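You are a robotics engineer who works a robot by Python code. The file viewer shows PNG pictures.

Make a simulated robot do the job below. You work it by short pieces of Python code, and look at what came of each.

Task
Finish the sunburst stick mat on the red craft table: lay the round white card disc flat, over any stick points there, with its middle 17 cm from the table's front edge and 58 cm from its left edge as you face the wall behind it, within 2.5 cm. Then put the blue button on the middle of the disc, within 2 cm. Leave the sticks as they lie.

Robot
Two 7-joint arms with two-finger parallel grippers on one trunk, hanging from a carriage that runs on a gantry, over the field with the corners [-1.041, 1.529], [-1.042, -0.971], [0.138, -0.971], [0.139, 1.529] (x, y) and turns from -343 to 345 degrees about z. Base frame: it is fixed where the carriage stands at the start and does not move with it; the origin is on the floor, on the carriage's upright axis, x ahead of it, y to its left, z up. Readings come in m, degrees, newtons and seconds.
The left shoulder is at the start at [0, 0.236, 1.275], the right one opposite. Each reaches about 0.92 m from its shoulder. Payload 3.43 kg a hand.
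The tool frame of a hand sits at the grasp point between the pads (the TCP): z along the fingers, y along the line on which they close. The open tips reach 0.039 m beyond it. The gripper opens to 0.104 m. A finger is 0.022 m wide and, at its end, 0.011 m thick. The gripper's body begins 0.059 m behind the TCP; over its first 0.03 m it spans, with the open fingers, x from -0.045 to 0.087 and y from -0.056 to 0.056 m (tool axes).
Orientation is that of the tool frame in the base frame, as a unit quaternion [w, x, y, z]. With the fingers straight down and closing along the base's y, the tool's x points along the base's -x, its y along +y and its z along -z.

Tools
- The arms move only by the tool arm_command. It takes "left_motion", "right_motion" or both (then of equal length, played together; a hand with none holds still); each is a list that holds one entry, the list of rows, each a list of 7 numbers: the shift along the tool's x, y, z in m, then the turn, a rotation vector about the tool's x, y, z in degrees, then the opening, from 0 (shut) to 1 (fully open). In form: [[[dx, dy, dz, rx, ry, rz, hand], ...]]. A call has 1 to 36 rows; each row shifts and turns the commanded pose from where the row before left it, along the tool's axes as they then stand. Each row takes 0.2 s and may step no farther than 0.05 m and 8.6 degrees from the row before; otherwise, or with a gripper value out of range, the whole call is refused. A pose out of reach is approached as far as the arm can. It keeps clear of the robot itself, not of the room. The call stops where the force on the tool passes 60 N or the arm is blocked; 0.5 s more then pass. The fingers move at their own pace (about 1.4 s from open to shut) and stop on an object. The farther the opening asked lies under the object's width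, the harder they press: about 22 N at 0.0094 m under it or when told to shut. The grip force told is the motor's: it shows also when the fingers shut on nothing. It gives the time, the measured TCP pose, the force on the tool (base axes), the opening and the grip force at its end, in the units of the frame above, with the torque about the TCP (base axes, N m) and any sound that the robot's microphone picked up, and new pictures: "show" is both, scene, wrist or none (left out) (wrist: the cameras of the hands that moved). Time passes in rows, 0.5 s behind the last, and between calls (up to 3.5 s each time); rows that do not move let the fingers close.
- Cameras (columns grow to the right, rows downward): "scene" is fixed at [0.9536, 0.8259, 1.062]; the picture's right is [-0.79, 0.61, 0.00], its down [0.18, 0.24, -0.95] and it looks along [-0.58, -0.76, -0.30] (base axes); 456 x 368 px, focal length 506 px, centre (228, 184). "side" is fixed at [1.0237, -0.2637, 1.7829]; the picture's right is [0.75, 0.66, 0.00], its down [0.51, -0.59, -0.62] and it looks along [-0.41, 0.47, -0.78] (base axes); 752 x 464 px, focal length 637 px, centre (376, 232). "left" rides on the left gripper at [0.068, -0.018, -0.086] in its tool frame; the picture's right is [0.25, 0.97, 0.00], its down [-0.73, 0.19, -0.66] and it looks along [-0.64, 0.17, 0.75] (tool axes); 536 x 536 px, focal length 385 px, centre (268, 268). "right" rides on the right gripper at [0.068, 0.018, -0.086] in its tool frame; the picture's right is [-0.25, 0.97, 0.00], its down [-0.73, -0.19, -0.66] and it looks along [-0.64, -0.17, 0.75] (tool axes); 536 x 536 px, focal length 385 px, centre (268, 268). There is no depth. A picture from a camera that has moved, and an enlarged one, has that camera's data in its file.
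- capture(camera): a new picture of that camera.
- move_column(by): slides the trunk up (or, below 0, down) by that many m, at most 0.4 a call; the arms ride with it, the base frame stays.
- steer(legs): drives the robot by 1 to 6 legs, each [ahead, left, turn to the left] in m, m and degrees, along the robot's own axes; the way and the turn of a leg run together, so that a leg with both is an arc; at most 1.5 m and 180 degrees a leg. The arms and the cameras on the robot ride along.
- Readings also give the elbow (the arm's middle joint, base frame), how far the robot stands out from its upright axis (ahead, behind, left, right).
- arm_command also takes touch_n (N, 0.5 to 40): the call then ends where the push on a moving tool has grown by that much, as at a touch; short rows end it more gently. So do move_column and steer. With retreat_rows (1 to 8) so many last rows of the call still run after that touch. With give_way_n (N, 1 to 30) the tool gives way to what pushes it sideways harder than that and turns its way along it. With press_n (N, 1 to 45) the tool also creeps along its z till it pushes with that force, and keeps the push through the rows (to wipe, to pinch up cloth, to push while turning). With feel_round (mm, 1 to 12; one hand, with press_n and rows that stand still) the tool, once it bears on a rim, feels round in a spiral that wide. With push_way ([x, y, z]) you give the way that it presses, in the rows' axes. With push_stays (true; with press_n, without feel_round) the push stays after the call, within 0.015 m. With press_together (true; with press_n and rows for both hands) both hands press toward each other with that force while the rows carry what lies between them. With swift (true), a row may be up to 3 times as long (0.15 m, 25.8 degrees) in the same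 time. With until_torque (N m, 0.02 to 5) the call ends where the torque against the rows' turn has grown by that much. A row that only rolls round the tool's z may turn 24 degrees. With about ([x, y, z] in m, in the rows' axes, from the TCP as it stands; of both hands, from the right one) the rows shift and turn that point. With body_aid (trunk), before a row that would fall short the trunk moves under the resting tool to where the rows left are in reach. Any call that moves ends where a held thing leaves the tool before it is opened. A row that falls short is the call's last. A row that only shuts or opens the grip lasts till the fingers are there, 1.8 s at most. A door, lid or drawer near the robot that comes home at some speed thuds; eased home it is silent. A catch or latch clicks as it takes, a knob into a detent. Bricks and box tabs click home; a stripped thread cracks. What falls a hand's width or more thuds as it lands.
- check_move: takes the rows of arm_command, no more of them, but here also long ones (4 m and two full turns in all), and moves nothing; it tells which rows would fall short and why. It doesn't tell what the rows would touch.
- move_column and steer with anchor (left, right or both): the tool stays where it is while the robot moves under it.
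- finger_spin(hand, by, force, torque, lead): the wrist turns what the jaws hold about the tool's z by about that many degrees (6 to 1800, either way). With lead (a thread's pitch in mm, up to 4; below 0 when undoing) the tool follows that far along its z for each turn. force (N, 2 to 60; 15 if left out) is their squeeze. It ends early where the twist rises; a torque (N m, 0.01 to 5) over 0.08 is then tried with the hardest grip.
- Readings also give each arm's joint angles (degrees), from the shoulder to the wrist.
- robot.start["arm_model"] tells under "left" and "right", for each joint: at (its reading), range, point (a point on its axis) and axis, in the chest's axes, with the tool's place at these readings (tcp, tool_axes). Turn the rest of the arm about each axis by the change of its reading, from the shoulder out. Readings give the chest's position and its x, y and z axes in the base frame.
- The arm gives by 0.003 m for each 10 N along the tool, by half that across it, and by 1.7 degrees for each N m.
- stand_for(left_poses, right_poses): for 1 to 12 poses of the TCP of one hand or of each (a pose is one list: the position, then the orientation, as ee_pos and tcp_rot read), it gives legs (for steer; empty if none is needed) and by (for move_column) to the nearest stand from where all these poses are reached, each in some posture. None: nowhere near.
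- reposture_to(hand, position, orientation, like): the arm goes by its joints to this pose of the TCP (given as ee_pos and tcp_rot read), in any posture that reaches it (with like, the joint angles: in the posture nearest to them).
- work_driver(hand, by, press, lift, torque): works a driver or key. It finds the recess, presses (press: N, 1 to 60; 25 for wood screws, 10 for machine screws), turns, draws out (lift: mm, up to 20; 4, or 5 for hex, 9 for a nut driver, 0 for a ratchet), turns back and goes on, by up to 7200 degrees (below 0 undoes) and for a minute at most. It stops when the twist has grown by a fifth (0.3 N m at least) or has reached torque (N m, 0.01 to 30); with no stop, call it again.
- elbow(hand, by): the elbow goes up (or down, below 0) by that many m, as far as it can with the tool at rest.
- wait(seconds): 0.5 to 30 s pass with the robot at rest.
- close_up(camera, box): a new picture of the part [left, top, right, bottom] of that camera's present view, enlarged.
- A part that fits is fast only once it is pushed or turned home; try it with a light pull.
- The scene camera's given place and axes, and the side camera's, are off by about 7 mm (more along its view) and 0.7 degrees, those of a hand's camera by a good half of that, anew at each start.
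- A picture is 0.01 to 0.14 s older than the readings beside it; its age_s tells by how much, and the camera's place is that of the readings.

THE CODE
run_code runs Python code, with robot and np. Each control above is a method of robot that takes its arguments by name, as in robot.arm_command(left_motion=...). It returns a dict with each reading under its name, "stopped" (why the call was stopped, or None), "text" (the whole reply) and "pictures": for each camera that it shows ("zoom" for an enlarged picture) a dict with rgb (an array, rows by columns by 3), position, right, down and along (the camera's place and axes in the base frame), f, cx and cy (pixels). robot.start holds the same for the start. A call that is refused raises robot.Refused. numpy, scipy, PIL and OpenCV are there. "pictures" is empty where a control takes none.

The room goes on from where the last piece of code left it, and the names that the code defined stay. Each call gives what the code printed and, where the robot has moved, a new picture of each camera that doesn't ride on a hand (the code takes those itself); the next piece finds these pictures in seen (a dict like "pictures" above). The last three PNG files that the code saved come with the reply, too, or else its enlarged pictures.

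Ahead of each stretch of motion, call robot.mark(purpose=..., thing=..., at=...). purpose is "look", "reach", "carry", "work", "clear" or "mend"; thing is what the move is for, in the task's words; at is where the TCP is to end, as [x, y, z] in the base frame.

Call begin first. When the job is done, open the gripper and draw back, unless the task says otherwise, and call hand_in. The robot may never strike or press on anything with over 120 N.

Request:
begin()

```text
The code runs in /workdir/runs/start0.
time: 0.0
left_ee_pos: [0.3436, 0.3763, 0.9975]
left_tcp_rot: [0.0, 0.0, 1.0, 0.0]
left_ft_force: [0.8, -0.5, 0.1]
left_ft_torque: [0.02, -0.01, -0.05]
left_grip_width: 0.1039
left_grasp_force: 0.1
left_joint angles: [22.3, -46.5, 89.2, 74.9, 107.6, 162.0, 85.3]
left_elbow: [0.0189, 0.2435, 1.0719]
right_ee_pos: [0.4763, 0.0131, 0.9325]
right_tcp_rot: [0.0, 0.0, 1.0, -0.001]
right_ft_force: [0.1, -0.6, 0.2]
right_ft_torque: [0.0, 0.02, -0.02]
right_grip_width: 0.1041
right_grasp_force: 0.0
right_joint angles: [-27.6, 28.3, -0.2, 89.5, 107.8, 161.7, 135.4]
right_elbow: [0.163, -0.15, 1.0062]
trunk travel left (down, up): [-0.288, 0.352]
robot x, y, heading: [0.0018, 0.0008, 0.1]
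stands out: [0.539, 0.196, 0.443, 0.332]
chest position: [0.0007, -0.0005, 1.2749]
chest axes: [[1.0, 0.0, 0.0], [0.0, 1.0, 0.0], [0.0, 0.0, 1.0]]
at 0 s; pictures: scene, side
```

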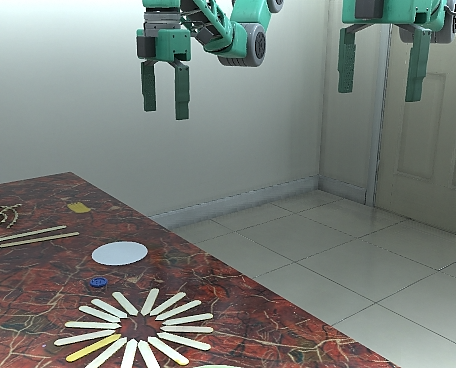

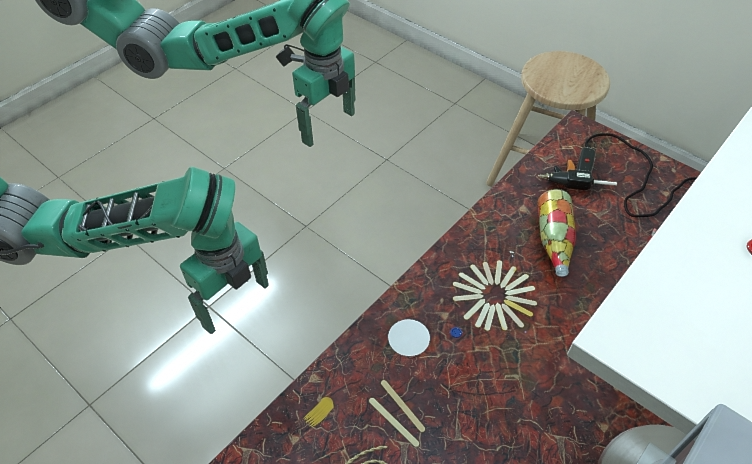

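```python
from PIL import Image
print(robot.start.keys())
print(robot.start['text'])
print(robot.start['arm_model'])
P={}
for c in ['scene','side','left','right']:
    r=robot.capture(camera=c)
    p=r['pictures'][c]; P[c]=p
    print(c,{k:v for k,v in p.items() if k!='rgb'})
Image.fromarray(P['left']['rgb']).save('l.png')
Image.fromarray(P['right']['rgb']).save('r.png')
Image.fromarray(P['side']['rgb']).resize((1504,928),Image.LANCZOS).save('s.png')
```

```text
dict_keys(['stopped', 'text', 'time', 'left_ee_pos', 'left_tcp_rot', 'left_ft_force', 'left_ft_torque', 'left_grip_width', 'left_grasp_force', 'left_joint angles', 'left_elbow', 'right_ee_pos', 'right_tcp_rot', 'right_ft_force', 'right_ft_torque', 'right_grip_width', 'right_grasp_force', 'right_joint angles', 'right_elbow', 'trunk travel left (down, up)', 'robot x, y, heading', 'stands out', 'chest position', 'chest axes', 'pictures', 'arm_model'])
time: 0.0
left_ee_pos: [0.3436, 0.3763, 0.9975]
left_tcp_rot: [0.0, 0.0, 1.0, 0.0]
left_ft_force: [0.8, -0.5, 0.1]
left_ft_torque: [0.02, -0.01, -0.05]
left_grip_width: 0.1039
left_grasp_force: 0.1
left_joint angles: [22.3, -46.5, 89.2, 74.9, 107.6, 162.0, 85.3]
left_elbow: [0.0189, 0.2435, 1.0719]
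right_ee_pos: [0.4763, 0.0131, 0.9325]
right_tcp_rot: [0.0, 0.0, 1.0, -0.001]
right_ft_force: [0.1, -0.6, 0.2]
right_ft_torque: [0.0, 0.02, -0.02]
right_grip_width: 0.1041
right_grasp_force: 0.0
right_joint angles: [-27.6, 28.3, -0.2, 89.5, 107.8, 161.7, 135.4]
right_elbow: [0.163, -0.15, 1.0062]
trunk travel left (down, up): [-0.288, 0.352]
robot x, y, heading: [0.0018, 0.0008, 0.1]
stands out: [0.539, 0.196, 0.443, 0.332]
chest position: [0.0007, -0.0005, 1.2749]
chest axes: [[1.0, 0.0, 0.0], [0.0, 1.0, 0.0], [0.0, 0.0, 1.0]]
{'left': {'at': [22.33, -46.5, 89.19, 74.9, 107.62, 161.96, 85.29], 'range': [[-107.0, 107.0], [-66.0, 124.0], [-26.0, 95.0], [2.0, 147.0], [-164.0, 164.0], [-164.0, 164.0], [-172.0, 172.0]], 'point': [[0.0, 0.2359, 0.1028], [0.0, 0.2359, 0.0], [-0.1085, 0.1913, -0.1113], [0.0184, 0.2435, -0.2047], [0.1333, 0.2907, -0.1821], [0.3433, 0.3769, -0.0635], [0.3433, 0.3769, -0.1335]], 'axis': [[0.0, 0.0, 1.0], [0.38, -0.925, 0.0], [0.38, -0.925, 0.0], [0.38, -0.925, 0.0], [-0.8198, -0.3368, -0.4632], [-0.8632, -0.0713, 0.4998], [-0.0004, 0.0, 1.0]], 'slides': [False, False, False, False, False, False, False], 'tcp': [0.3433, 0.3769, -0.278], 'tool_axes': [[-1.0, -0.0001, -0.0004], [-0.0001, 1.0, 0.0], [0.0004, 0.0, -1.0]]}, 'right': {'at': [-27.59, 28.3, -0.24, 89.47, 107.8, 161.75, 135.4], 'range': [[-107.0, 107.0], [-66.0, 124.0], [-26.0, 95.0], [2.0, 147.0], [-164.0, 164.0], [-164.0, 164.0], [-172.0, 172.0]], 'point': [[0.0, -0.2359, 0.1028], [0.0, -0.2359, 0.0], [0.0679, -0.2004, -0.1424], [0.1647, -0.1499, -0.2674], [0.2748, -0.0923, -0.245], [0.4761, 0.0129, -0.1267], [0.4761, 0.0129, -0.1967]], 'axis': [[0.0, 0.0, -1.0], [0.4631, -0.8863, 0.0], [0.4631, -0.8863, 0.0], [0.4631, -0.8863, 0.0], [0.786, 0.4107, 0.4621], [0.6081, 0.6165, -0.5001], [0.0002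, 0.0, -1.0]], 'slides': [False, False, False, False, False, False, False], 'tcp': [0.4761, 0.0129, -0.3412], 'tool_axes': [[-1.0, 0.0, -0.0001], [0.0, 1.0, 0.0], [0.0002, 0.0, -1.0]]}}
scene {'position': array([0.9536, 0.8259, 1.062 ]), 'right': array([-0.7932,  0.6089,  0.    ]), 'down': array([ 0.1815,  0.2365, -0.9545]), 'along': array([-0.5812, -0.7572, -0.2981]), 'f': 505.5, 'cx': 228.0, 'cy': 184.0, 'age_s': 0.022}
side {'position': array([ 1.0237, -0.2637,  1.7829]), 'right': array([0.7547, 0.656 , 0.    ]), 'down': array([ 0.5124, -0.5895, -0.6245]), 'along': array([-0.4097,  0.4713, -0.7811]), 'f': 637.4, 'cx': 376.0, 'cy': 232.0, 'age_s': 0.045}
left {'position': array([0.2737, 0.3596, 1.0824]), 'right': array([-2.528e-01,  9.676e-01,  3.000e-04]), 'down': array([0.7292, 0.1904, 0.6572]), 'along': array([ 0.6359,  0.1664, -0.7537]), 'f': 385.1, 'cx': 268.0, 'cy': 268.0, 'age_s': 0.038}
right {'position': array([0.4074, 0.0301, 1.0204]), 'right': array([2.523e-01, 9.677e-01, 4.000e-04]), 'down': array([ 0.7291, -0.1903,  0.6574]), 'along': array([ 0.6362, -0.1656, -0.7536]), 'f': 385.1, 'cx': 268.0, 'cy': 268.0, 'age_s': 0.026}
at 0 s; pictures: l.png, r.png, s.png
```

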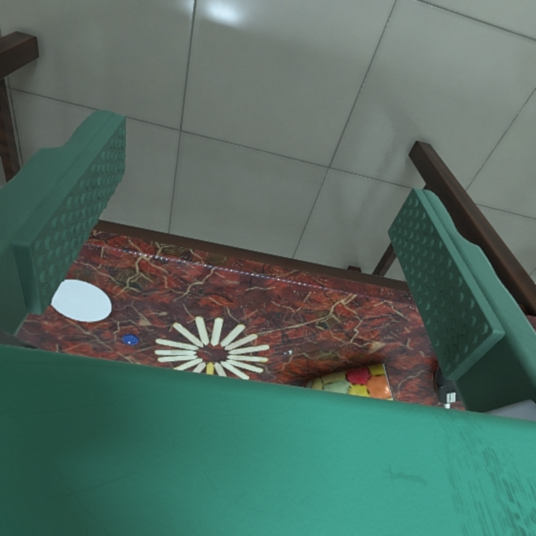

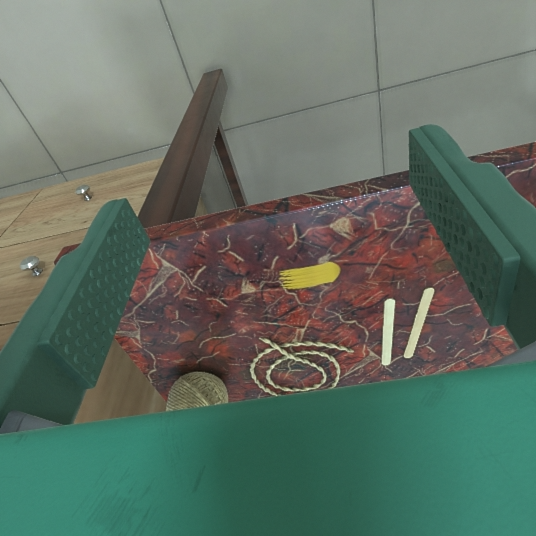

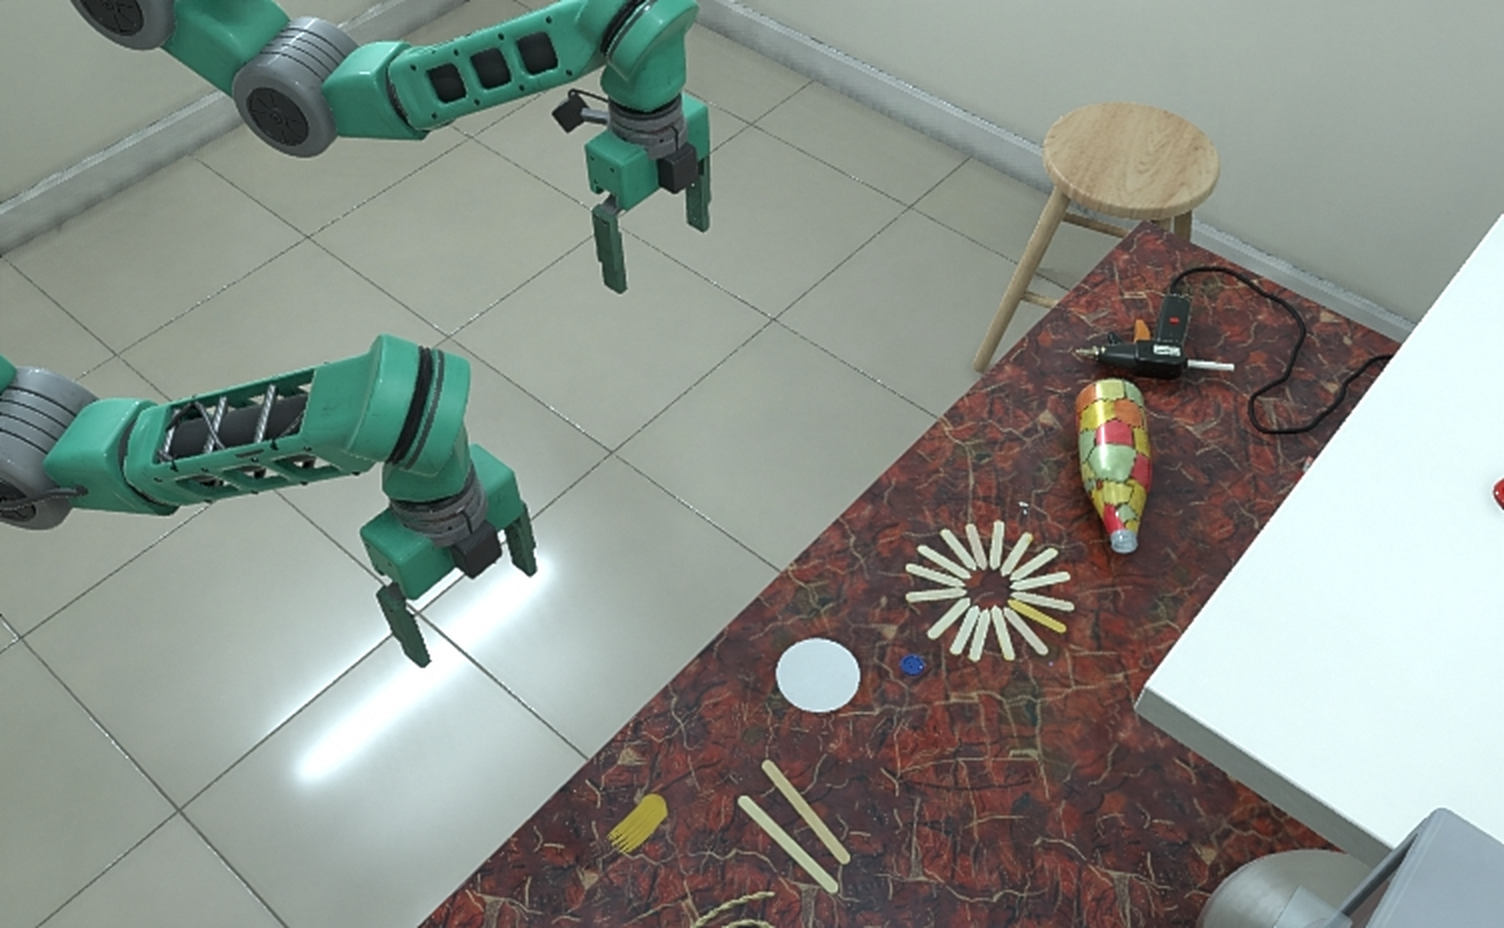

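```python
Z={}
def cu(name,cam,box):
    r=robot.close_up(camera=cam,box=box); p=r['pictures']['zoom']; Z[name]=p
    Image.fromarray(p['rgb']).save(name+'.png')
    print(name,p['rgb'].shape,{k:v for k,v in p.items() if k in('f','cx','cy')})
    return p
cu('side1','side',[375,245,545,365])
cu('scene1','scene',[40,225,230,368])
cu('left1','left',[35,240,295,400])
```

```text
side1 (464, 752, 3) {'f': 2464.7, 'cx': 51.2, 'cy': -50.3}
scene1 (368, 456, 3) {'f': 1213.3, 'cx': 451.2, 'cy': -73.6}
left1 (536, 536, 3) {'f': 793.8, 'cx': 480.3, 'cy': 160.8}
at 0 s; pictures: side1.png, scene1.png, left1.png
```

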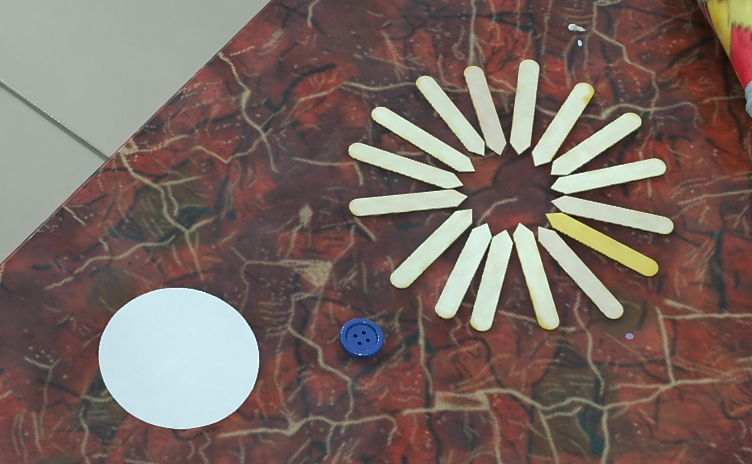

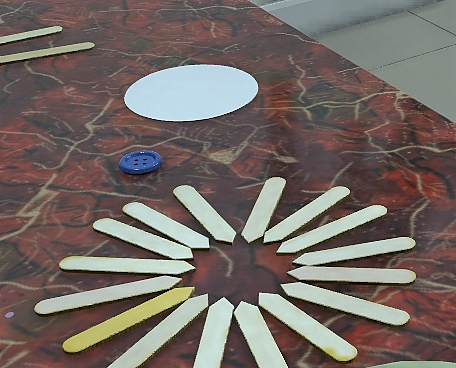

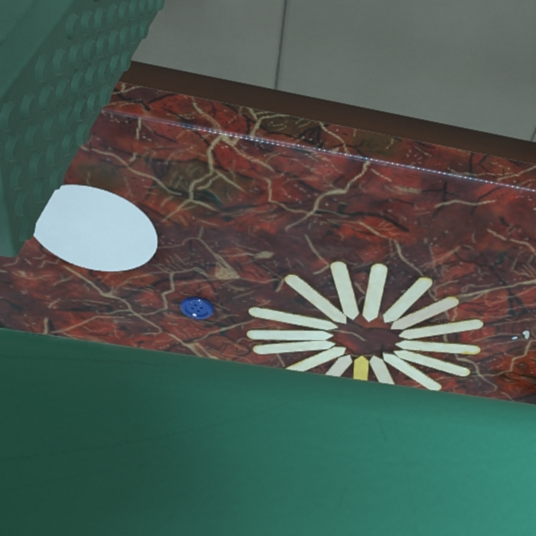

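```python
def ray(p,u,v):
    d=np.array(p['along'])+(u-p['cx'])/p['f']*np.array(p['right'])+(v-p['cy'])/p['f']*np.array(p['down'])
    return np.array(p['position'],float),d/np.linalg.norm(d)
def tri(obs):
    A=np.zeros((3,3));b=np.zeros(3);R=[ray(*o) for o in obs]
    for o,d in R:
        M=np.eye(3)-np.outer(d,d);A+=M;b+=M@o
    x=np.linalg.solve(A,b)
    return x.round(4),[round(float(np.linalg.norm(np.cross(x-o,d))),4) for o,d in R]
def onz(p,u,v,z):
    o,d=ray(p,u,v);return o+d*(z-o[2])/d[2]
def proj(p,X):
    d=np.array(X)-p['position'];a=d@p['along']
    return np.array([p['cx']+p['f']*(d@p['right'])/a,p['cy']+p['f']*(d@p['down'])/a])
s,c,l=Z['side1'],Z['scene1'],Z['left1']
print('button',tri([(s,361.5,337),(c,140,160),(l,197,308)]),tri([(s,361.5,337),(c,140,160)]))
print('disc',tri([(s,179,358),(c,191,92.5),(l,95,228)]),tri([(s,179,358),(c,191,92.5)]))
print('yellow tip',tri([(s,546,215),(c,194,289),(l,361,356)]),tri([(s,546,215),(c,194,289)]))
cu('side2','side',[500,80,720,216])
cu('side3','side',[380,305,470,361])
cu('scene2','scene',[80,232,160,297])
```

```text
button (array([0.7403, 0.2796, 0.749 ]), [0.0078, 0.0093, 0.0077]) (array([0.7435, 0.2774, 0.7559]), [0.0066, 0.0066])
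disc (array([0.6803, 0.2157, 0.746 ]), [0.0081, 0.0098, 0.008]) (array([0.684 , 0.2136, 0.7531]), [0.0069, 0.0069])
yellow tip (array([0.7677, 0.3962, 0.7465]), [0.0078, 0.008, 0.0062]) (array([0.7704, 0.3944, 0.752 ]), [0.0066, 0.0066])
side2 (464, 752, 3) {'f': 2174.7, 'cx': -422.4, 'cy': 518.6}
side3 (464, 752, 3) {'f': 5281.4, 'cx': -30.0, 'cy': -604.9}
scene2 (368, 456, 3) {'f': 2862.1, 'cx': 839.4, 'cy': -271.8}
at 0 s; pictures: side2.png, side3.png, scene2.png
```

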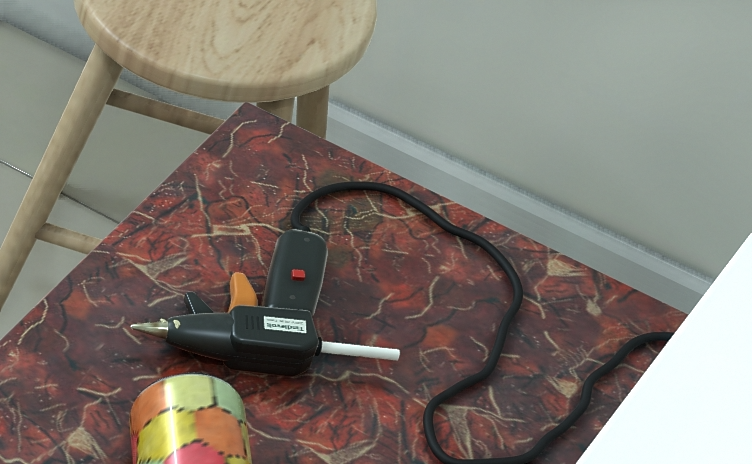

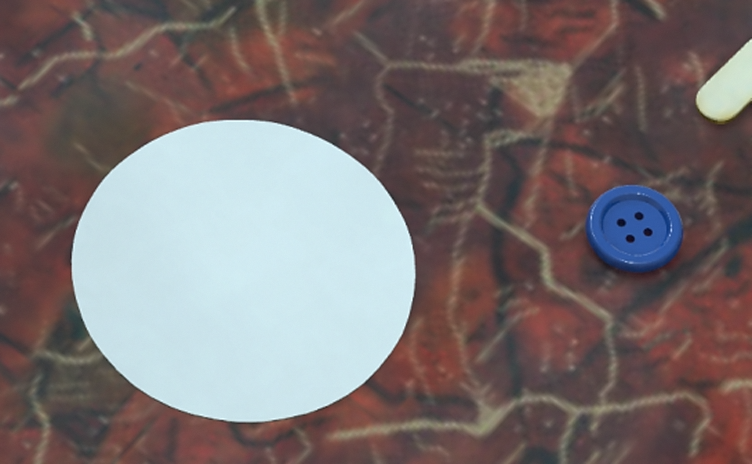

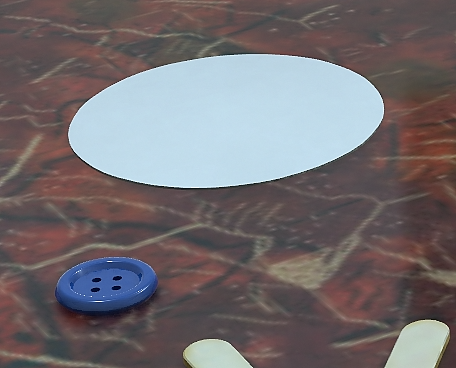

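```python
for z in (0.74,0.75):
    print('z',z)
    s2=Z['side2']
    print('corner',onz(s2,245,102,z),'left edge',onz(s2,686,314,z),'front',onz(s2,0,340,z),onz(s,272,0,z),onz(s,0,263,z),onz(P['side'],209,463,z))
    print('ring',onz(s,508,193,z),onz(c,241,270,z),onz(l,364,337,z))
    print('disc',onz(s,179,358,z),onz(c,191,92.5,z),onz(l,95,228,z))
    print('button',onz(s,361.5,337,z+.004),onz(c,140,160,z+.004),onz(l,197,308,z+.004))
    print('front left cam',onz(l,110,113,z),onz(l,530,188,z))
    print('front right cam',onz(P['right'],160,234,z),onz(P['right'],400,189,z))
    print('front scene cam',onz(P['scene'],70,172,z),onz(P['scene'],398,367,z))
cu('f1','scene',[125,50,215,130])
cu('f2','scene',[330,20,440,110])
cu('f3','side',[175,240,290,345])
```

```text
z 0.74
corner [0.58815624 0.97483625 0.74      ] left edge [0.9179404  0.97954484 0.74      ] front [0.58757937 0.66104844 0.74      ] [0.58802275 0.41686229 0.74      ] [0.58708669 0.20017653 0.74      ] [ 0.58711517 -0.17489296  0.74      ]
ring [0.75238381 0.39797847 0.74      ] [0.73131879 0.37513323 0.74      ] [0.74392774 0.39728341 0.74      ]
disc [0.68687575 0.21693486 0.74      ] [0.66353527 0.1835034  0.74      ] [0.6759909  0.21878654 0.74      ]
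button [0.74700866 0.28131855 0.744     ] [0.7273729  0.25318814 0.744     ] [0.7349454  0.28269188 0.744     ]
front left cam [0.58006726 0.23167001 0.74      ] [0.57577819 0.46894978 0.74      ]
front right cam [ 0.58048288 -0.11504312  0.74      ] [0.58830327 0.09485111 0.74      ]
front scene cam [ 0.55895238 -0.28834441  0.74      ] [0.56226114 0.59236698 0.74      ]
z 0.75
corner [0.59233252 0.96296036 0.75      ] left edge [0.9189545 0.9676238 0.75     ] front [0.59176118 0.65218136 0.75      ] [0.5922003  0.41033662 0.75      ] [0.59127322 0.19572858 0.75      ] [ 0.59130143 -0.1757445   0.75      ]
ring [0.75498537 0.39163386 0.75      ] [0.73822193 0.38913219 0.75      ] [0.73019445 0.39618284 0.75      ]
disc [0.69010544 0.21232622 0.75      ] [0.67254349 0.2034536  0.75      ] [0.66424175 0.22289908 0.75      ]
button [0.74967197 0.27607244 0.754     ] [0.73448696 0.27119795 0.754     ] [0.72131522 0.28496458 0.754     ]
front left cam [0.57111962 0.23540628 0.75      ] [0.56695581 0.46575615 0.75      ]
front right cam [ 0.57431017 -0.10986683  0.75      ] [0.58185166 0.09254186 0.75      ]
front scene cam [ 0.57120852 -0.25374055  0.75      ] [0.57441452 0.59961956 0.75      ]
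f1 (368, 456, 3) {'f': 2325.5, 'cx': 494.8, 'cy': 616.4}
f2 (368, 456, 3) {'f': 2067.1, 'cx': -414.0, 'cy': 670.6}
f3 (464, 752, 3) {'f': 2816.8, 'cx': 1010.1, 'cy': -35.4}
at 0 s; pictures: f1.png, f2.png, f3.png
```

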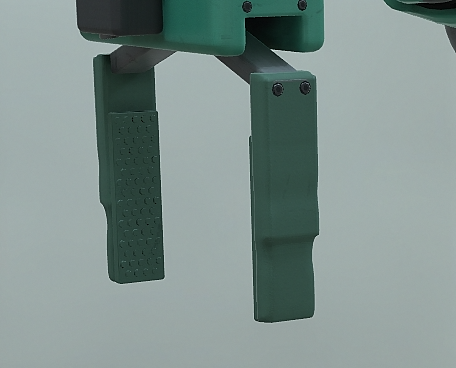

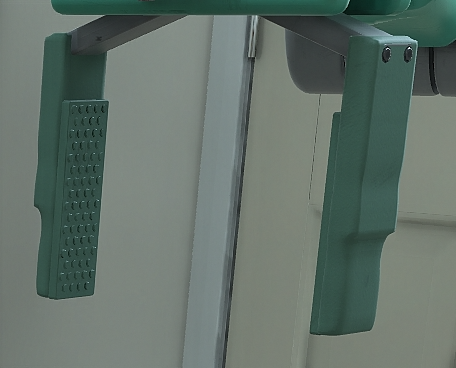

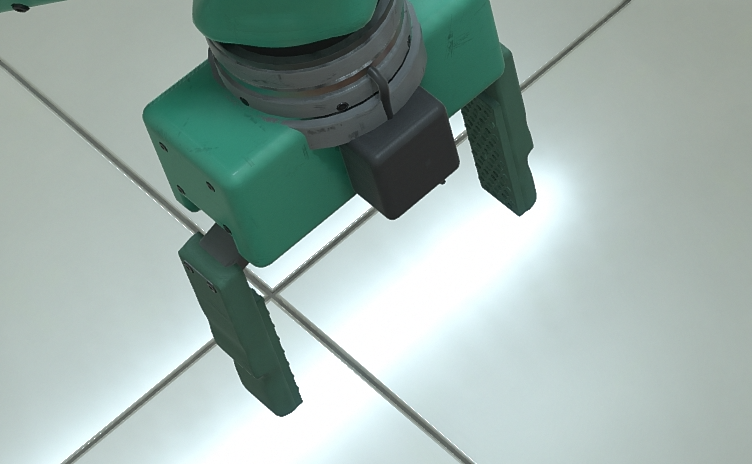

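```python
from scipy.spatial.transform import Rotation as Rot
def q2R(q): return Rot.from_quat([q[1],q[2],q[3],q[0]]).as_matrix()
def R2q(R):
    q=Rot.from_matrix(R).as_quat(); return [float(q[3]),float(q[0]),float(q[1]),float(q[2])]
R0=q2R([0,0,1,0])
def Ryaw(a): return Rot.from_euler('z',a,degrees=True).as_matrix()@R0
for yaw in (0,45,-45,90,-90):
    q=R2q(Ryaw(yaw))
    poses=[[0.68,0.215,0.79]+q,[0.68,0.215,0.88]+q,[0.748,0.395,0.79]+q,[0.748,0.395,0.9]+q,[0.74,0.28,0.80]+q]
    r=robot.stand_for(left_poses=poses); print(yaw,r['text'])
# disc outline from side3
import cv2
def outline(p,seed,thr=None):
    im=p['rgb'].astype(float); g=im[...,1:].mean(2)
    v=g[seed[1],seed[0]]; thr=thr or (v+60)/2
    m=(g>thr).astype(np.uint8); n,lab=cv2.connectedComponents(m)
    m=(lab==lab[seed[1],seed[0]]).astype(np.uint8)
    cs,_=cv2.findContours(m,cv2.RETR_EXTERNAL,cv2.CHAIN_APPROX_NONE)
    return max(cs,key=len)[:,0,:].astype(float)
def circ(pts):
    A=np.c_[2*pts[:,:2],np.ones(len(pts))];b=(pts[:,:2]**2).sum(1)
    x=np.linalg.lstsq(A,b,rcond=None)[0];r=np.sqrt(x[2]+x[0]**2+x[1]**2)
    return x[:2],r,np.std(np.linalg.norm(pts[:,:2]-x[:2],axis=1))
for nm,seed in (('side3',(240,270)),('scene2',(230,120))):
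    o=outline(Z[nm],seed)
    print(nm,circ(np.array([onz(Z[nm],u+.5,v+.5,0.745) for u,v in o])))
cu('e1','scene',[100,250,140,282]);
cu('e2','scene',[85,270,125,302]);
```

```text
0 legs: [[0.1354, 0.075, 0.0], [0.0, 0.0, -15.0]]
by: -0.1
45 legs: [[0.1354, 0.075, 0.0], [0.0, 0.0, -15.0]]
by: -0.1
-45 legs: [[0.1354, 0.075, 0.0], [0.0, 0.0, -15.0]]
by: -0.1
90 legs: [[0.1354, 0.075, 0.0], [0.0, 0.0, -15.0]]
by: -0.1
-90 legs: [[0.1354, 0.075, 0.0], [0.0, 0.0, -15.0]]
by: -0.1
side3 (array([0.68810839, 0.21498079]), np.float64(0.03796599851560338), np.float64(0.00012184664825285104))
scene2 (array([0.66687791, 0.19241566]), np.float64(0.040039941013919896), np.float64(0.00021174891873513795))
e1 (368, 456, 3) {'f': 5763.1, 'cx': 1459.2, 'cy': -750.8}
e2 (368, 456, 3) {'f': 5763.1, 'cx': 1630.2, 'cy': -978.8}
at 0 s; pictures: scene, side, e1.png, e2.png
```

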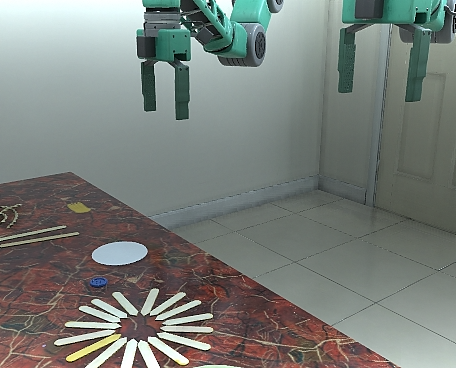

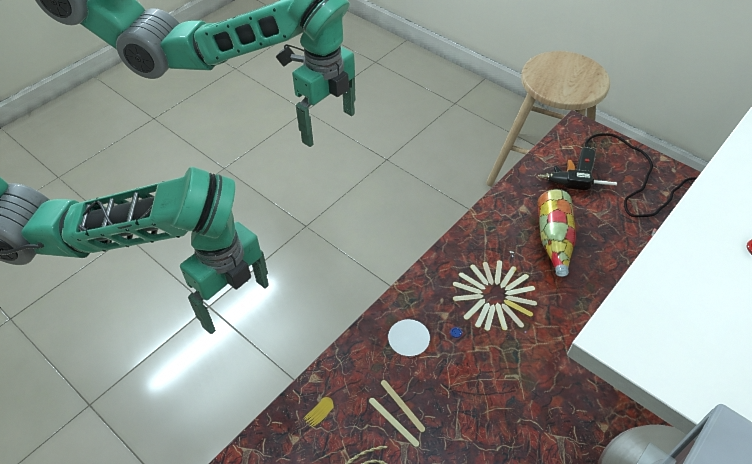

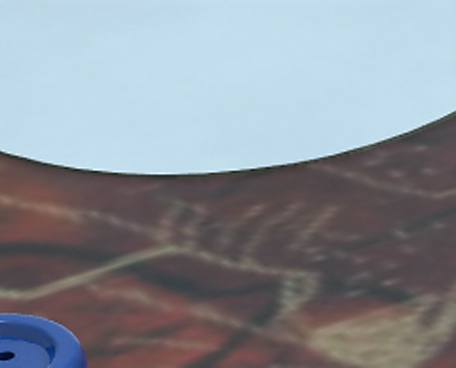

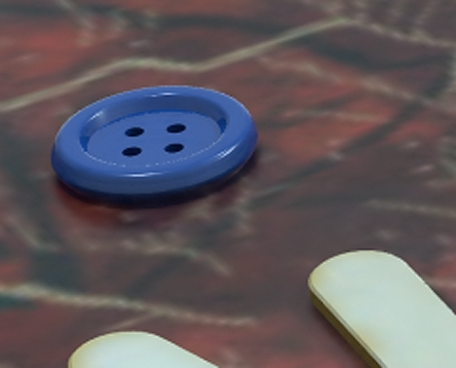

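```python
from scipy.optimize import least_squares
def rect(p,z,x0,x1,y0,y1,res=0.0005):
    xs=np.arange(x1,x0,-res);ys=np.arange(y1,y0,-res)
    X,Y=np.meshgrid(xs,ys,indexing='ij')
    D=np.stack([X,Y,np.full_like(X,z)],-1)-p['position'];a=D@p['along']
    u=p['cx']+p['f']*(D@p['right'])/a-.5;v=p['cy']+p['f']*(D@p['down'])/a-.5
    return cv2.remap(p['rgb'],u.astype(np.float32),v.astype(np.float32),cv2.INTER_CUBIC)
ims=[rect(s,0.743,0.56,0.86,0.12,0.52),rect(c,0.752,0.56,0.86,0.12,0.52),rect(l,0.74,0.56,0.86,0.12,0.52)]
Image.fromarray(np.vstack([np.hstack(ims[:2]),np.hstack([ims[2],ims[2]*0])])).save('rect.png')
AM=robot.start['arm_model']
def fk(hand,q):
    m=AM[hand];R=np.eye(3);t=np.zeros(3)
    for i in range(7):
        a=np.array(m['axis'][i]);a/=np.linalg.norm(a);pt=np.array(m['point'][i])
        Ri=Rot.from_rotvec(a*np.radians(q[i]-m['at'][i])).as_matrix()
        t=t+R@(pt-Ri@pt);R=R@Ri
    return R@np.array(m['tcp'])+t,R@np.array(m['tool_axes']).T
def ik(hand,pos,R,base,q0=None):
    m=AM[hand];Rb=Rot.from_euler('z',base[2],degrees=True).as_matrix();tb=np.array([base[0],base[1],base[3]])
    pc=Rb.T@(np.array(pos)-tb);Rc=Rb.T@R
    q0=np.array(q0 if q0 is not None else m['at']);rg=np.array(m['range'])
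    def f(q):
        p,RR=fk(hand,q);return np.r_[(p-pc)*1000,Rot.from_matrix(Rc.T@RR).as_rotvec()*300,(q-q0)*0.003]
    r=least_squares(f,np.clip(q0,rg[:,0]+.1,rg[:,1]-.1),bounds=(rg[:,0],rg[:,1]))
    return r.x.round(0),round(float(np.linalg.norm(r.fun[:6])),1)
for base in ([0.135,0.075,-15,1.175],[0.135,0.1,-30,1.175],[0.135,0.1,-30,1.275],[0.135,0.12,-40,1.275]):
    print(base)
    for pos in ([0.68,0.215,0.795],[0.748,0.395,0.795],[0.74,0.28,0.805]):
        print('  ',ik('left',pos,Ryaw(-30),base))
```

```text
[0.135, 0.075, -15, 1.175]
   (array([  5., -10.,  60.,  57., 130., 135., 110.]), 0.0)
   (array([ 24.,   9.,  50.,  43., 134., 129.,  94.]), 0.0)
   (array([ 13.,   5.,  53.,  47., 131., 132., 104.]), 0.0)
[0.135, 0.1, -30, 1.175]
   (array([ 18., -25.,  65.,  67., 128., 138., 109.]), 0.0)
   (array([ 40.,  -8.,  60.,  53., 131., 133.,  90.]), 0.0)
   (array([ 27., -11.,  62.,  57., 128., 137., 101.]), 0.0)
[0.135, 0.1, -30, 1.275]
   (array([ 18., -23.,  57.,  62., 141., 117., 123.]), 0.0)
   (array([ 40.,  -5.,  50.,  48., 142., 114., 102.]), 0.0)
   (array([ 27., -10.,  53.,  53., 141., 117., 114.]), 0.0)
[0.135, 0.12, -40, 1.275]
   (array([ 28., -31.,  59.,  68., 141., 117., 123.]), 0.0)
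   (array([ 52., -15.,  55.,  54., 142., 116., 100.]), 0.0)
   (array([ 37., -19.,  57.,  59., 140., 118., 113.]), 0.0)
at 0 s; pictures: rect.png
```

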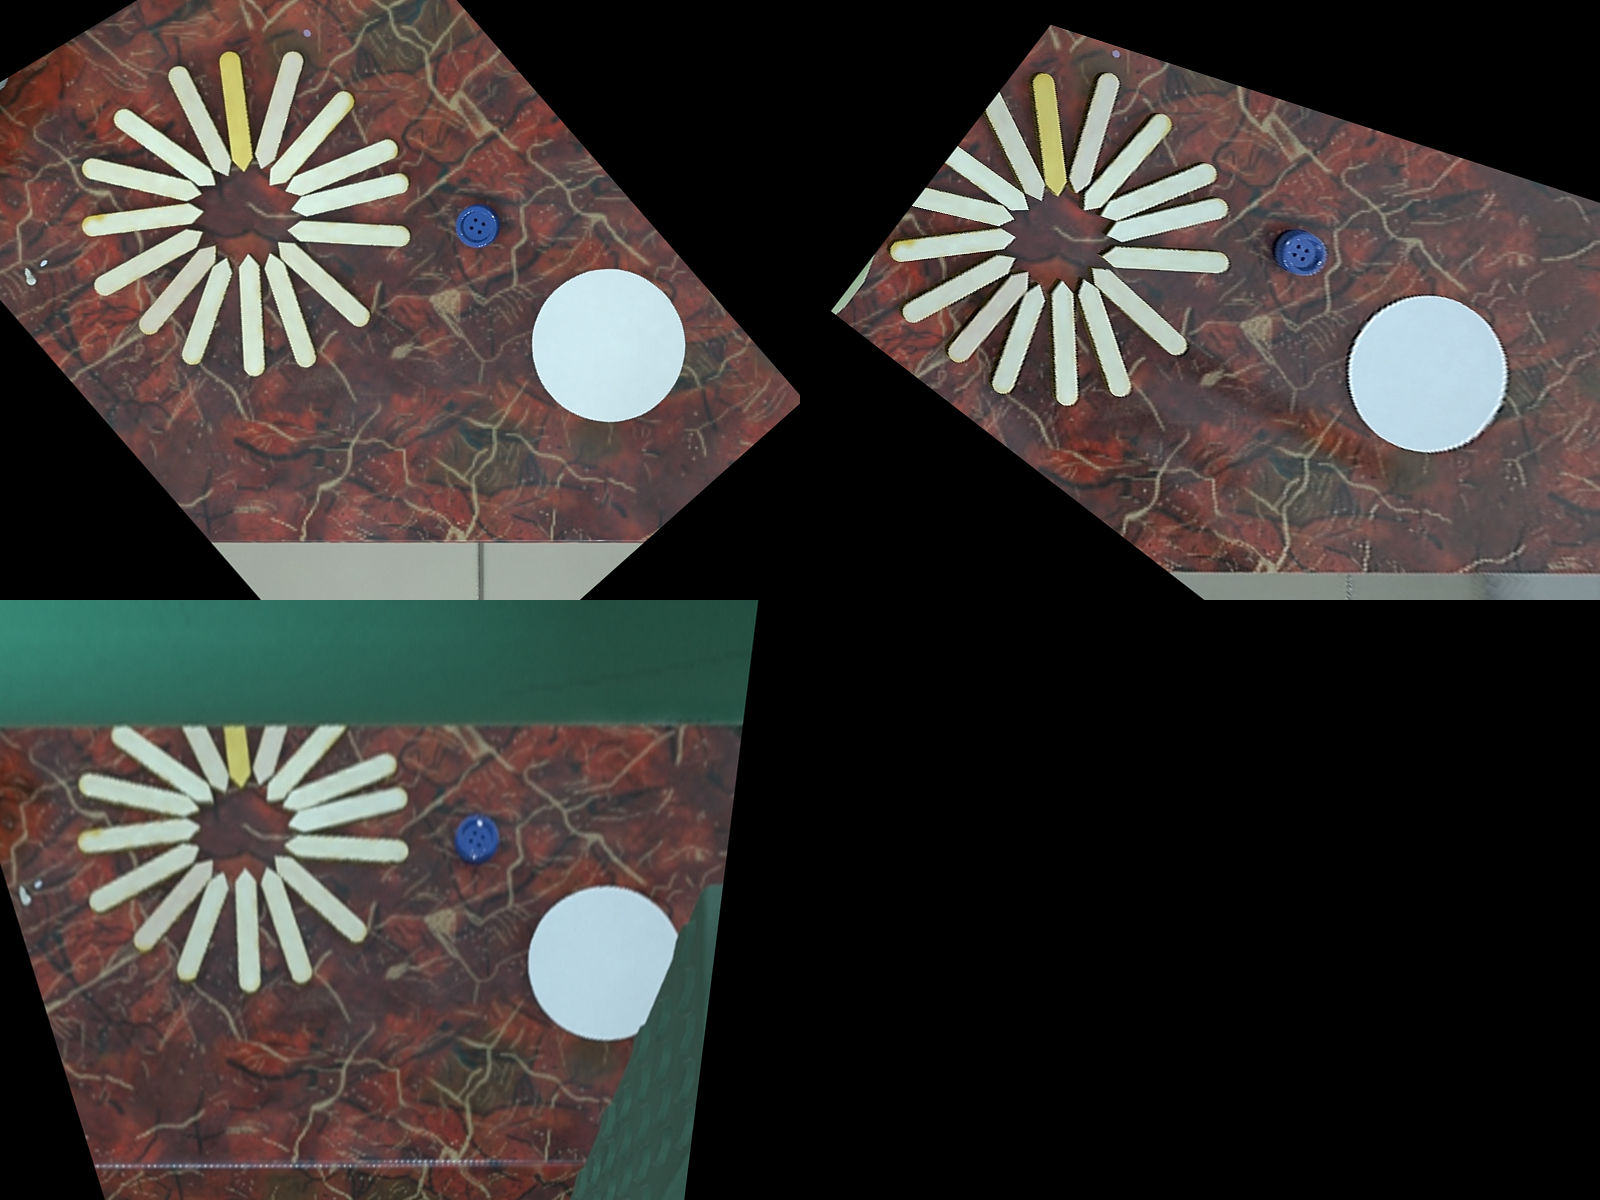

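```python
for base in ([0.13,0.08,-27,1.275],):
    for pos,yw in (([0.68,0.215,0.795],-27),([0.748,0.395,0.795],-27),([0.74,0.28,0.805],-60),([0.748,0.395,0.81],-60)):
        print('  ',ik('left',pos,Ryaw(yw),base))
cu('tipA0','left',[70,95,170,195]);cu('tipB0','left',[370,170,470,270])
robot.mark(purpose='reach',thing='white card disc',at=[0.607,0.26,0.9975])
th=np.radians(-27);V=np.array([[np.sin(th),-(1-np.cos(th))],[1-np.cos(th),np.sin(th)]])/th
a=np.linalg.solve(V,[0.128,0.08])
r=robot.steer(legs=[[float(a[0]),float(a[1]),-27]]);print(r['text']);last=r
p=robot.capture(camera='left')['pictures']['left'];P['l1']=p;Image.fromarray(p['rgb']).save('l.png')
```

```text
(array([ 17., -20.,  55.,  59., 141., 117., 124.]), 0.0)
   (array([ 39.,  -0.,  47.,  46., 143., 113., 104.]), 0.0)
   (array([ 26.,  -6.,  53.,  48., 142., 116.,  83.]), 0.0)
   (array([ 39.,  -1.,  51.,  44., 142., 115.,  70.]), 0.0)
tipA0 (536, 536, 3) {'f': 2064.0, 'cx': 1061.3, 'cy': 927.3}
tipB0 (536, 536, 3) {'f': 2064.0, 'cx': -546.7, 'cy': 525.3}
time: 2.0
left_ee_pos: [0.6048, 0.2624, 0.9972]
left_tcp_rot: [0.0, 0.231, 0.973, 0.0]
left_ft_force: [0.1, -0.5, 0.6]
left_ft_torque: [-0.01, -0.01, -0.06]
left_grip_width: 0.1039
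left_grasp_force: 0.0
left_joint angles: [22.3, -46.5, 89.2, 74.9, 107.6, 162.0, 85.3]
left_elbow: [0.2525, 0.2895, 1.0727]
right_ee_pos: [0.5597, -0.1224, 0.9344]
right_tcp_rot: [0.001, 0.231, 0.973, 0.0]
right_ft_force: [0.1, -0.5, 0.5]
right_ft_torque: [-0.02, -0.02, 0.01]
right_grip_width: 0.1041
right_grasp_force: 0.1
right_joint angles: [-27.6, 28.3, -0.2, 89.5, 107.8, 161.7, 135.4]
right_elbow: [0.2072, -0.1282, 1.0061]
trunk travel left (down, up): [-0.288, 0.352]
robot x, y, heading: [0.1283, 0.0821, -26.7]
stands out: [0.54, 0.196, 0.443, 0.331]
chest position: [0.1282, 0.081, 1.2741]
chest axes: [[0.8933, -0.4495, 0.0003], [0.4495, 0.8933, 0.0002], [-0.0003, 0.0, 1.0]]
at 2 s; pictures: scene, side, tipA0.png, tipB0.png, l.png
```

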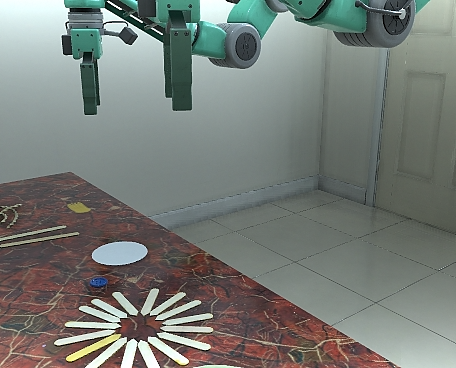

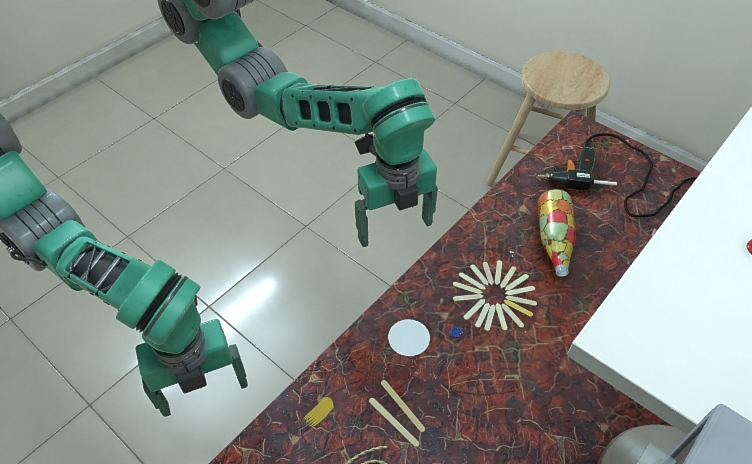

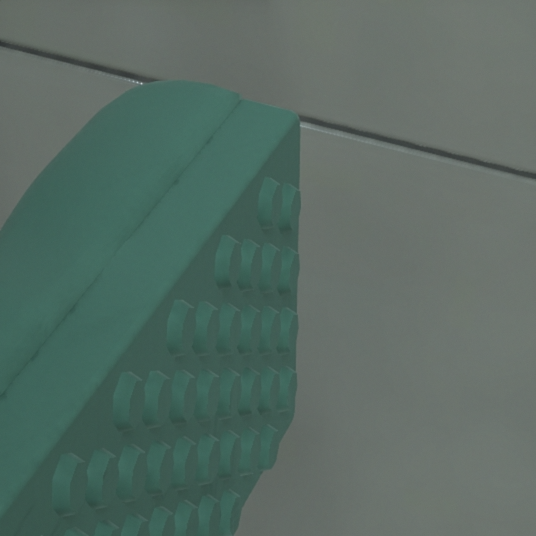

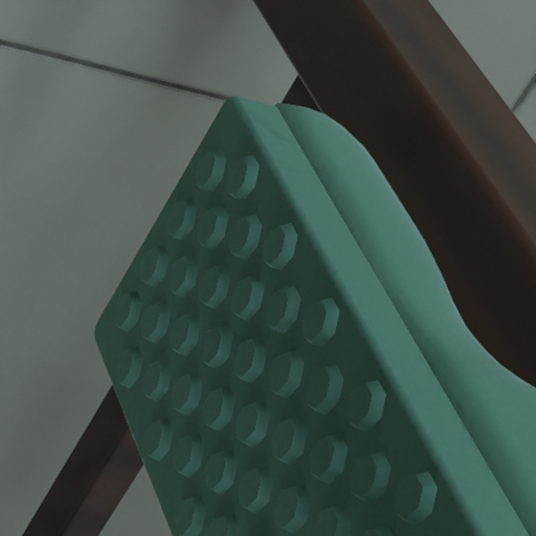

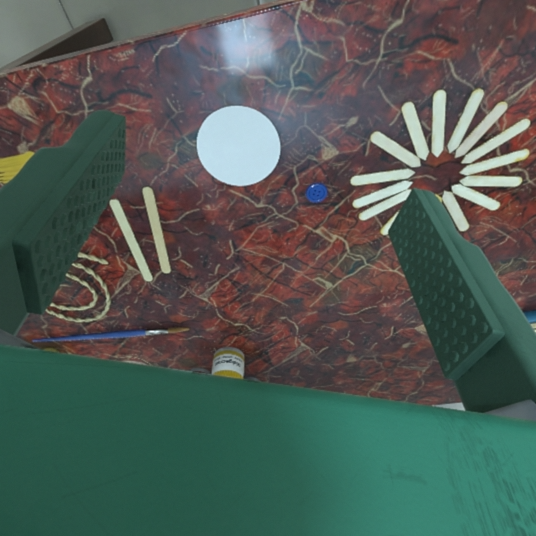

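```python
cu('l1z','left',[170,20,440,290]);cu('l1y','left',[336,30,536,230])
cu('side4','side',[290,300,490,464]);cu('side5','side',[430,160,630,300])
def pose(r): return np.array(r['left_ee_pos']),q2R(r['left_tcp_rot'])
def corr(p,d):
    # d: rotvec (camera axes, rad) and shift (camera axes)
    A=np.c_[p['right'],p['down'],p['along']];B=A@Rot.from_rotvec(d[:3]).as_matrix()
    q=dict(p);q['position']=p['position']+A@d[3:6];q['right'],q['down'],q['along']=B.T;return q
def match(pa,pb,za,zb,box,res=0.0005,half=30,srch=40,step=40,thr=0.7):
    x0,x1,y0,y1=box
    A=rect(pa,za,*box,res);B=rect(pb,zb,*box,res)
    def g(I):
        G=I.astype(np.float32).mean(2);return cv2.GaussianBlur(G,(0,0),1.2)-cv2.GaussianBlur(G,(0,0),8)
    def ok(I):
        I=I.astype(int);return (I.sum(2)>0)&(I[...,1]-I[...,0]<12)&(I[...,1]<175)&(I[...,2]-I[...,0]<35)
    Ga,Gb,oa,ob=g(A),g(B),ok(A),ok(B);out=[]
    for i in range(half+srch,A.shape[0]-half-srch,step):
        for j in range(half+srch,A.shape[1]-half-srch,step):
            if x1-i*res<0.612 or oa[i-half:i+half,j-half:j+half].mean()<0.995: continue
            M=cv2.matchTemplate(Gb[i-half-srch:i+half+srch,j-half-srch:j+half+srch],Ga[i-half:i+half,j-half:j+half],cv2.TM_CCOEFF_NORMED)
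            _,mx,_,(u,v)=cv2.minMaxLoc(M)
            if mx<thr or min(u,v)<1 or max(u,v)>2*srch-1: continue
            du=.5*(M[v,u-1]-M[v,u+1])/(M[v,u-1]-2*mx+M[v,u+1]);dv=.5*(M[v-1,u]-M[v+1,u])/(M[v-1,u]-2*mx+M[v+1,u])
            ib,jb=i+v+dv-srch,j+u+du-srch
            out.append(np.r_[proj(pa,[x1-i*res,y1-j*res,za]),proj(pb,[x1-ib*res,y1-jb*res,zb])])
    return np.array(out)
box=(0.56,0.95,-0.15,0.75)
pairs=[]
def addpair(pa,ca,pb,cb,za=0.74,zb=0.74,**k):
    m=match(pa,pb,za,zb,box,**k);print(ca,cb,len(m))
    if len(m):pairs.append((pa,ca,pb,cb,m))
addpair(Z['l1z'],'left',s,'side');addpair(Z['l1y'],'left',s,'side');addpair(Z['l1z'],'left',l,'left');addpair(Z['l1y'],'left',l,'left')
addpair(l,'left',s,'side');addpair(s,'side',c,'scene',0.745,0.753);addpair(P['right'],'right',Z['side4'],'side');addpair(P['left'],'left',Z['side5'],'side');addpair(P['l1'],'left',Z['side4'],'side')
def onzv(p,uv,z):
    d=p['along']+((uv[:,0]-p['cx'])/p['f'])[:,None]*p['right']+((uv[:,1]-p['cy'])/p['f'])[:,None]*p['down']
    return p['position']+d*((z-p['position'][2])/d[:,2])[:,None]
cams=['left','right','side','scene']
t0,Rt0=pose(robot.start)
tips=[(Z['tipA0'],(300,114),(1,-1)),(Z['tipA0'],(295,421),(-1,-1)),(Z['tipB0'],(229,95),(1,1)),(Z['tipB0'],(92,332),(-1,1))]
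def resid(x,zfix=None):
    D={k:x[6*i:6*i+6] for i,k in enumerate(cams)};z=x[24];o=[]
    for k in cams:
        sg=(0.25,0.0025) if k in('left','right') else (0.5,0.006)
        o+=[D[k][:3]/np.radians(sg[0]),D[k][3:]/sg[1]]
    for pa,ca,pb,cb,m in pairs:
        e=(onzv(corr(pa,D[ca]),m[:,:2],z)-onzv(corr(pb,D[cb]),m[:,2:],z))[:,:2]
        o.append(e.ravel()/0.001)
    for p,uv,(sx,sy) in tips:
        o.append((proj(corr(p,D['left']),t0+Rt0@np.array([sx*x[25],sy*x[26],x[27]]))-uv)/4)
    o.append([(x[25]-0.0105)/0.001,(x[26]-0.052)/0.0006,(x[27]-0.039)/0.0006])
    if zfix:o.append([(z-zfix)/0.0005])
    return np.concatenate(o)
x0=np.r_[np.zeros(24),0.74,0.0105,0.052,0.039]
sol=least_squares(resid,x0,loss='soft_l1',x_scale=0.001);x=sol.x
D={k:x[6*i:6*i+6] for i,k in enumerate(cams)};zt=x[24]
for k in cams:print(k,np.degrees(D[k][:3]).round(2),(D[k][3:]*1000).round(1))
print(x[24:],np.median(abs(sol.fun)),sol.fun[-11:].round(1))
def report():
    S=corr(s,D['side']);S2=corr(Z['side2'],D['side']);S3=corr(Z['side3'],D['side'])
    print('corner',onz(S2,245,102,zt),'left edge',onz(S2,686,314,zt),'front',onz(S,272,0,zt),onz(S,0,263,zt))
    print('ring',onz(S,508,193,zt+.002),'button',onz(S3,635,226,zt+.004))
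    print('disc',circ(onzv(S3,outline(S3,(240,270))+.5,zt)))
report()
```

```text
l1z (536, 536, 3) {'f': 764.4, 'cx': 194.5, 'cy': 492.3}
l1y (536, 536, 3) {'f': 1032.0, 'cx': -182.2, 'cy': 637.8}
side4 (464, 752, 3) {'f': 1803.4, 'cx': 336.4, 'cy': -192.4}
side5 (464, 752, 3) {'f': 2112.6, 'cx': -134.4, 'cy': 238.6}
left side 37
left side 7
left left 35
left left 7
left side 47
side scene 50
right side 76
left side 83
left side 118
left [-0.5  -0.04  0.19] [-2.6  3.9 -2.8]
right [ 0.02 -0.01 -0.04] [-2.9 -0.2 -2.4]
side [0.57 0.08 0.43] [-4.8  5.5 -8.6]
scene [-0.09 -0.69  0.34] [ 2.6 10.9 14.2]
[0.74689369 0.01070611 0.0525199  0.03918232] 0.16407991465983152 [-0.1  1.1  0.1  0.6  0.1 -0.8  0.2 -0.3  0.2  0.9  0.3]
corner [0.58683263 0.98100781 0.74689369] left edge [0.91912519 0.97987278 0.74689369] front [0.58414984 0.41741207 0.74689369] [0.58222201 0.19940428 0.74689369]
ring [0.74996064 0.3950195  0.74889369] button [0.7436021  0.27891985 0.75089369]
disc (array([0.68226825, 0.2155097 ]), np.float64(0.038330598638014995), np.float64(9.988869797883439e-05))
at 2 s; pictures: l1y.png, side4.png, side5.png
```

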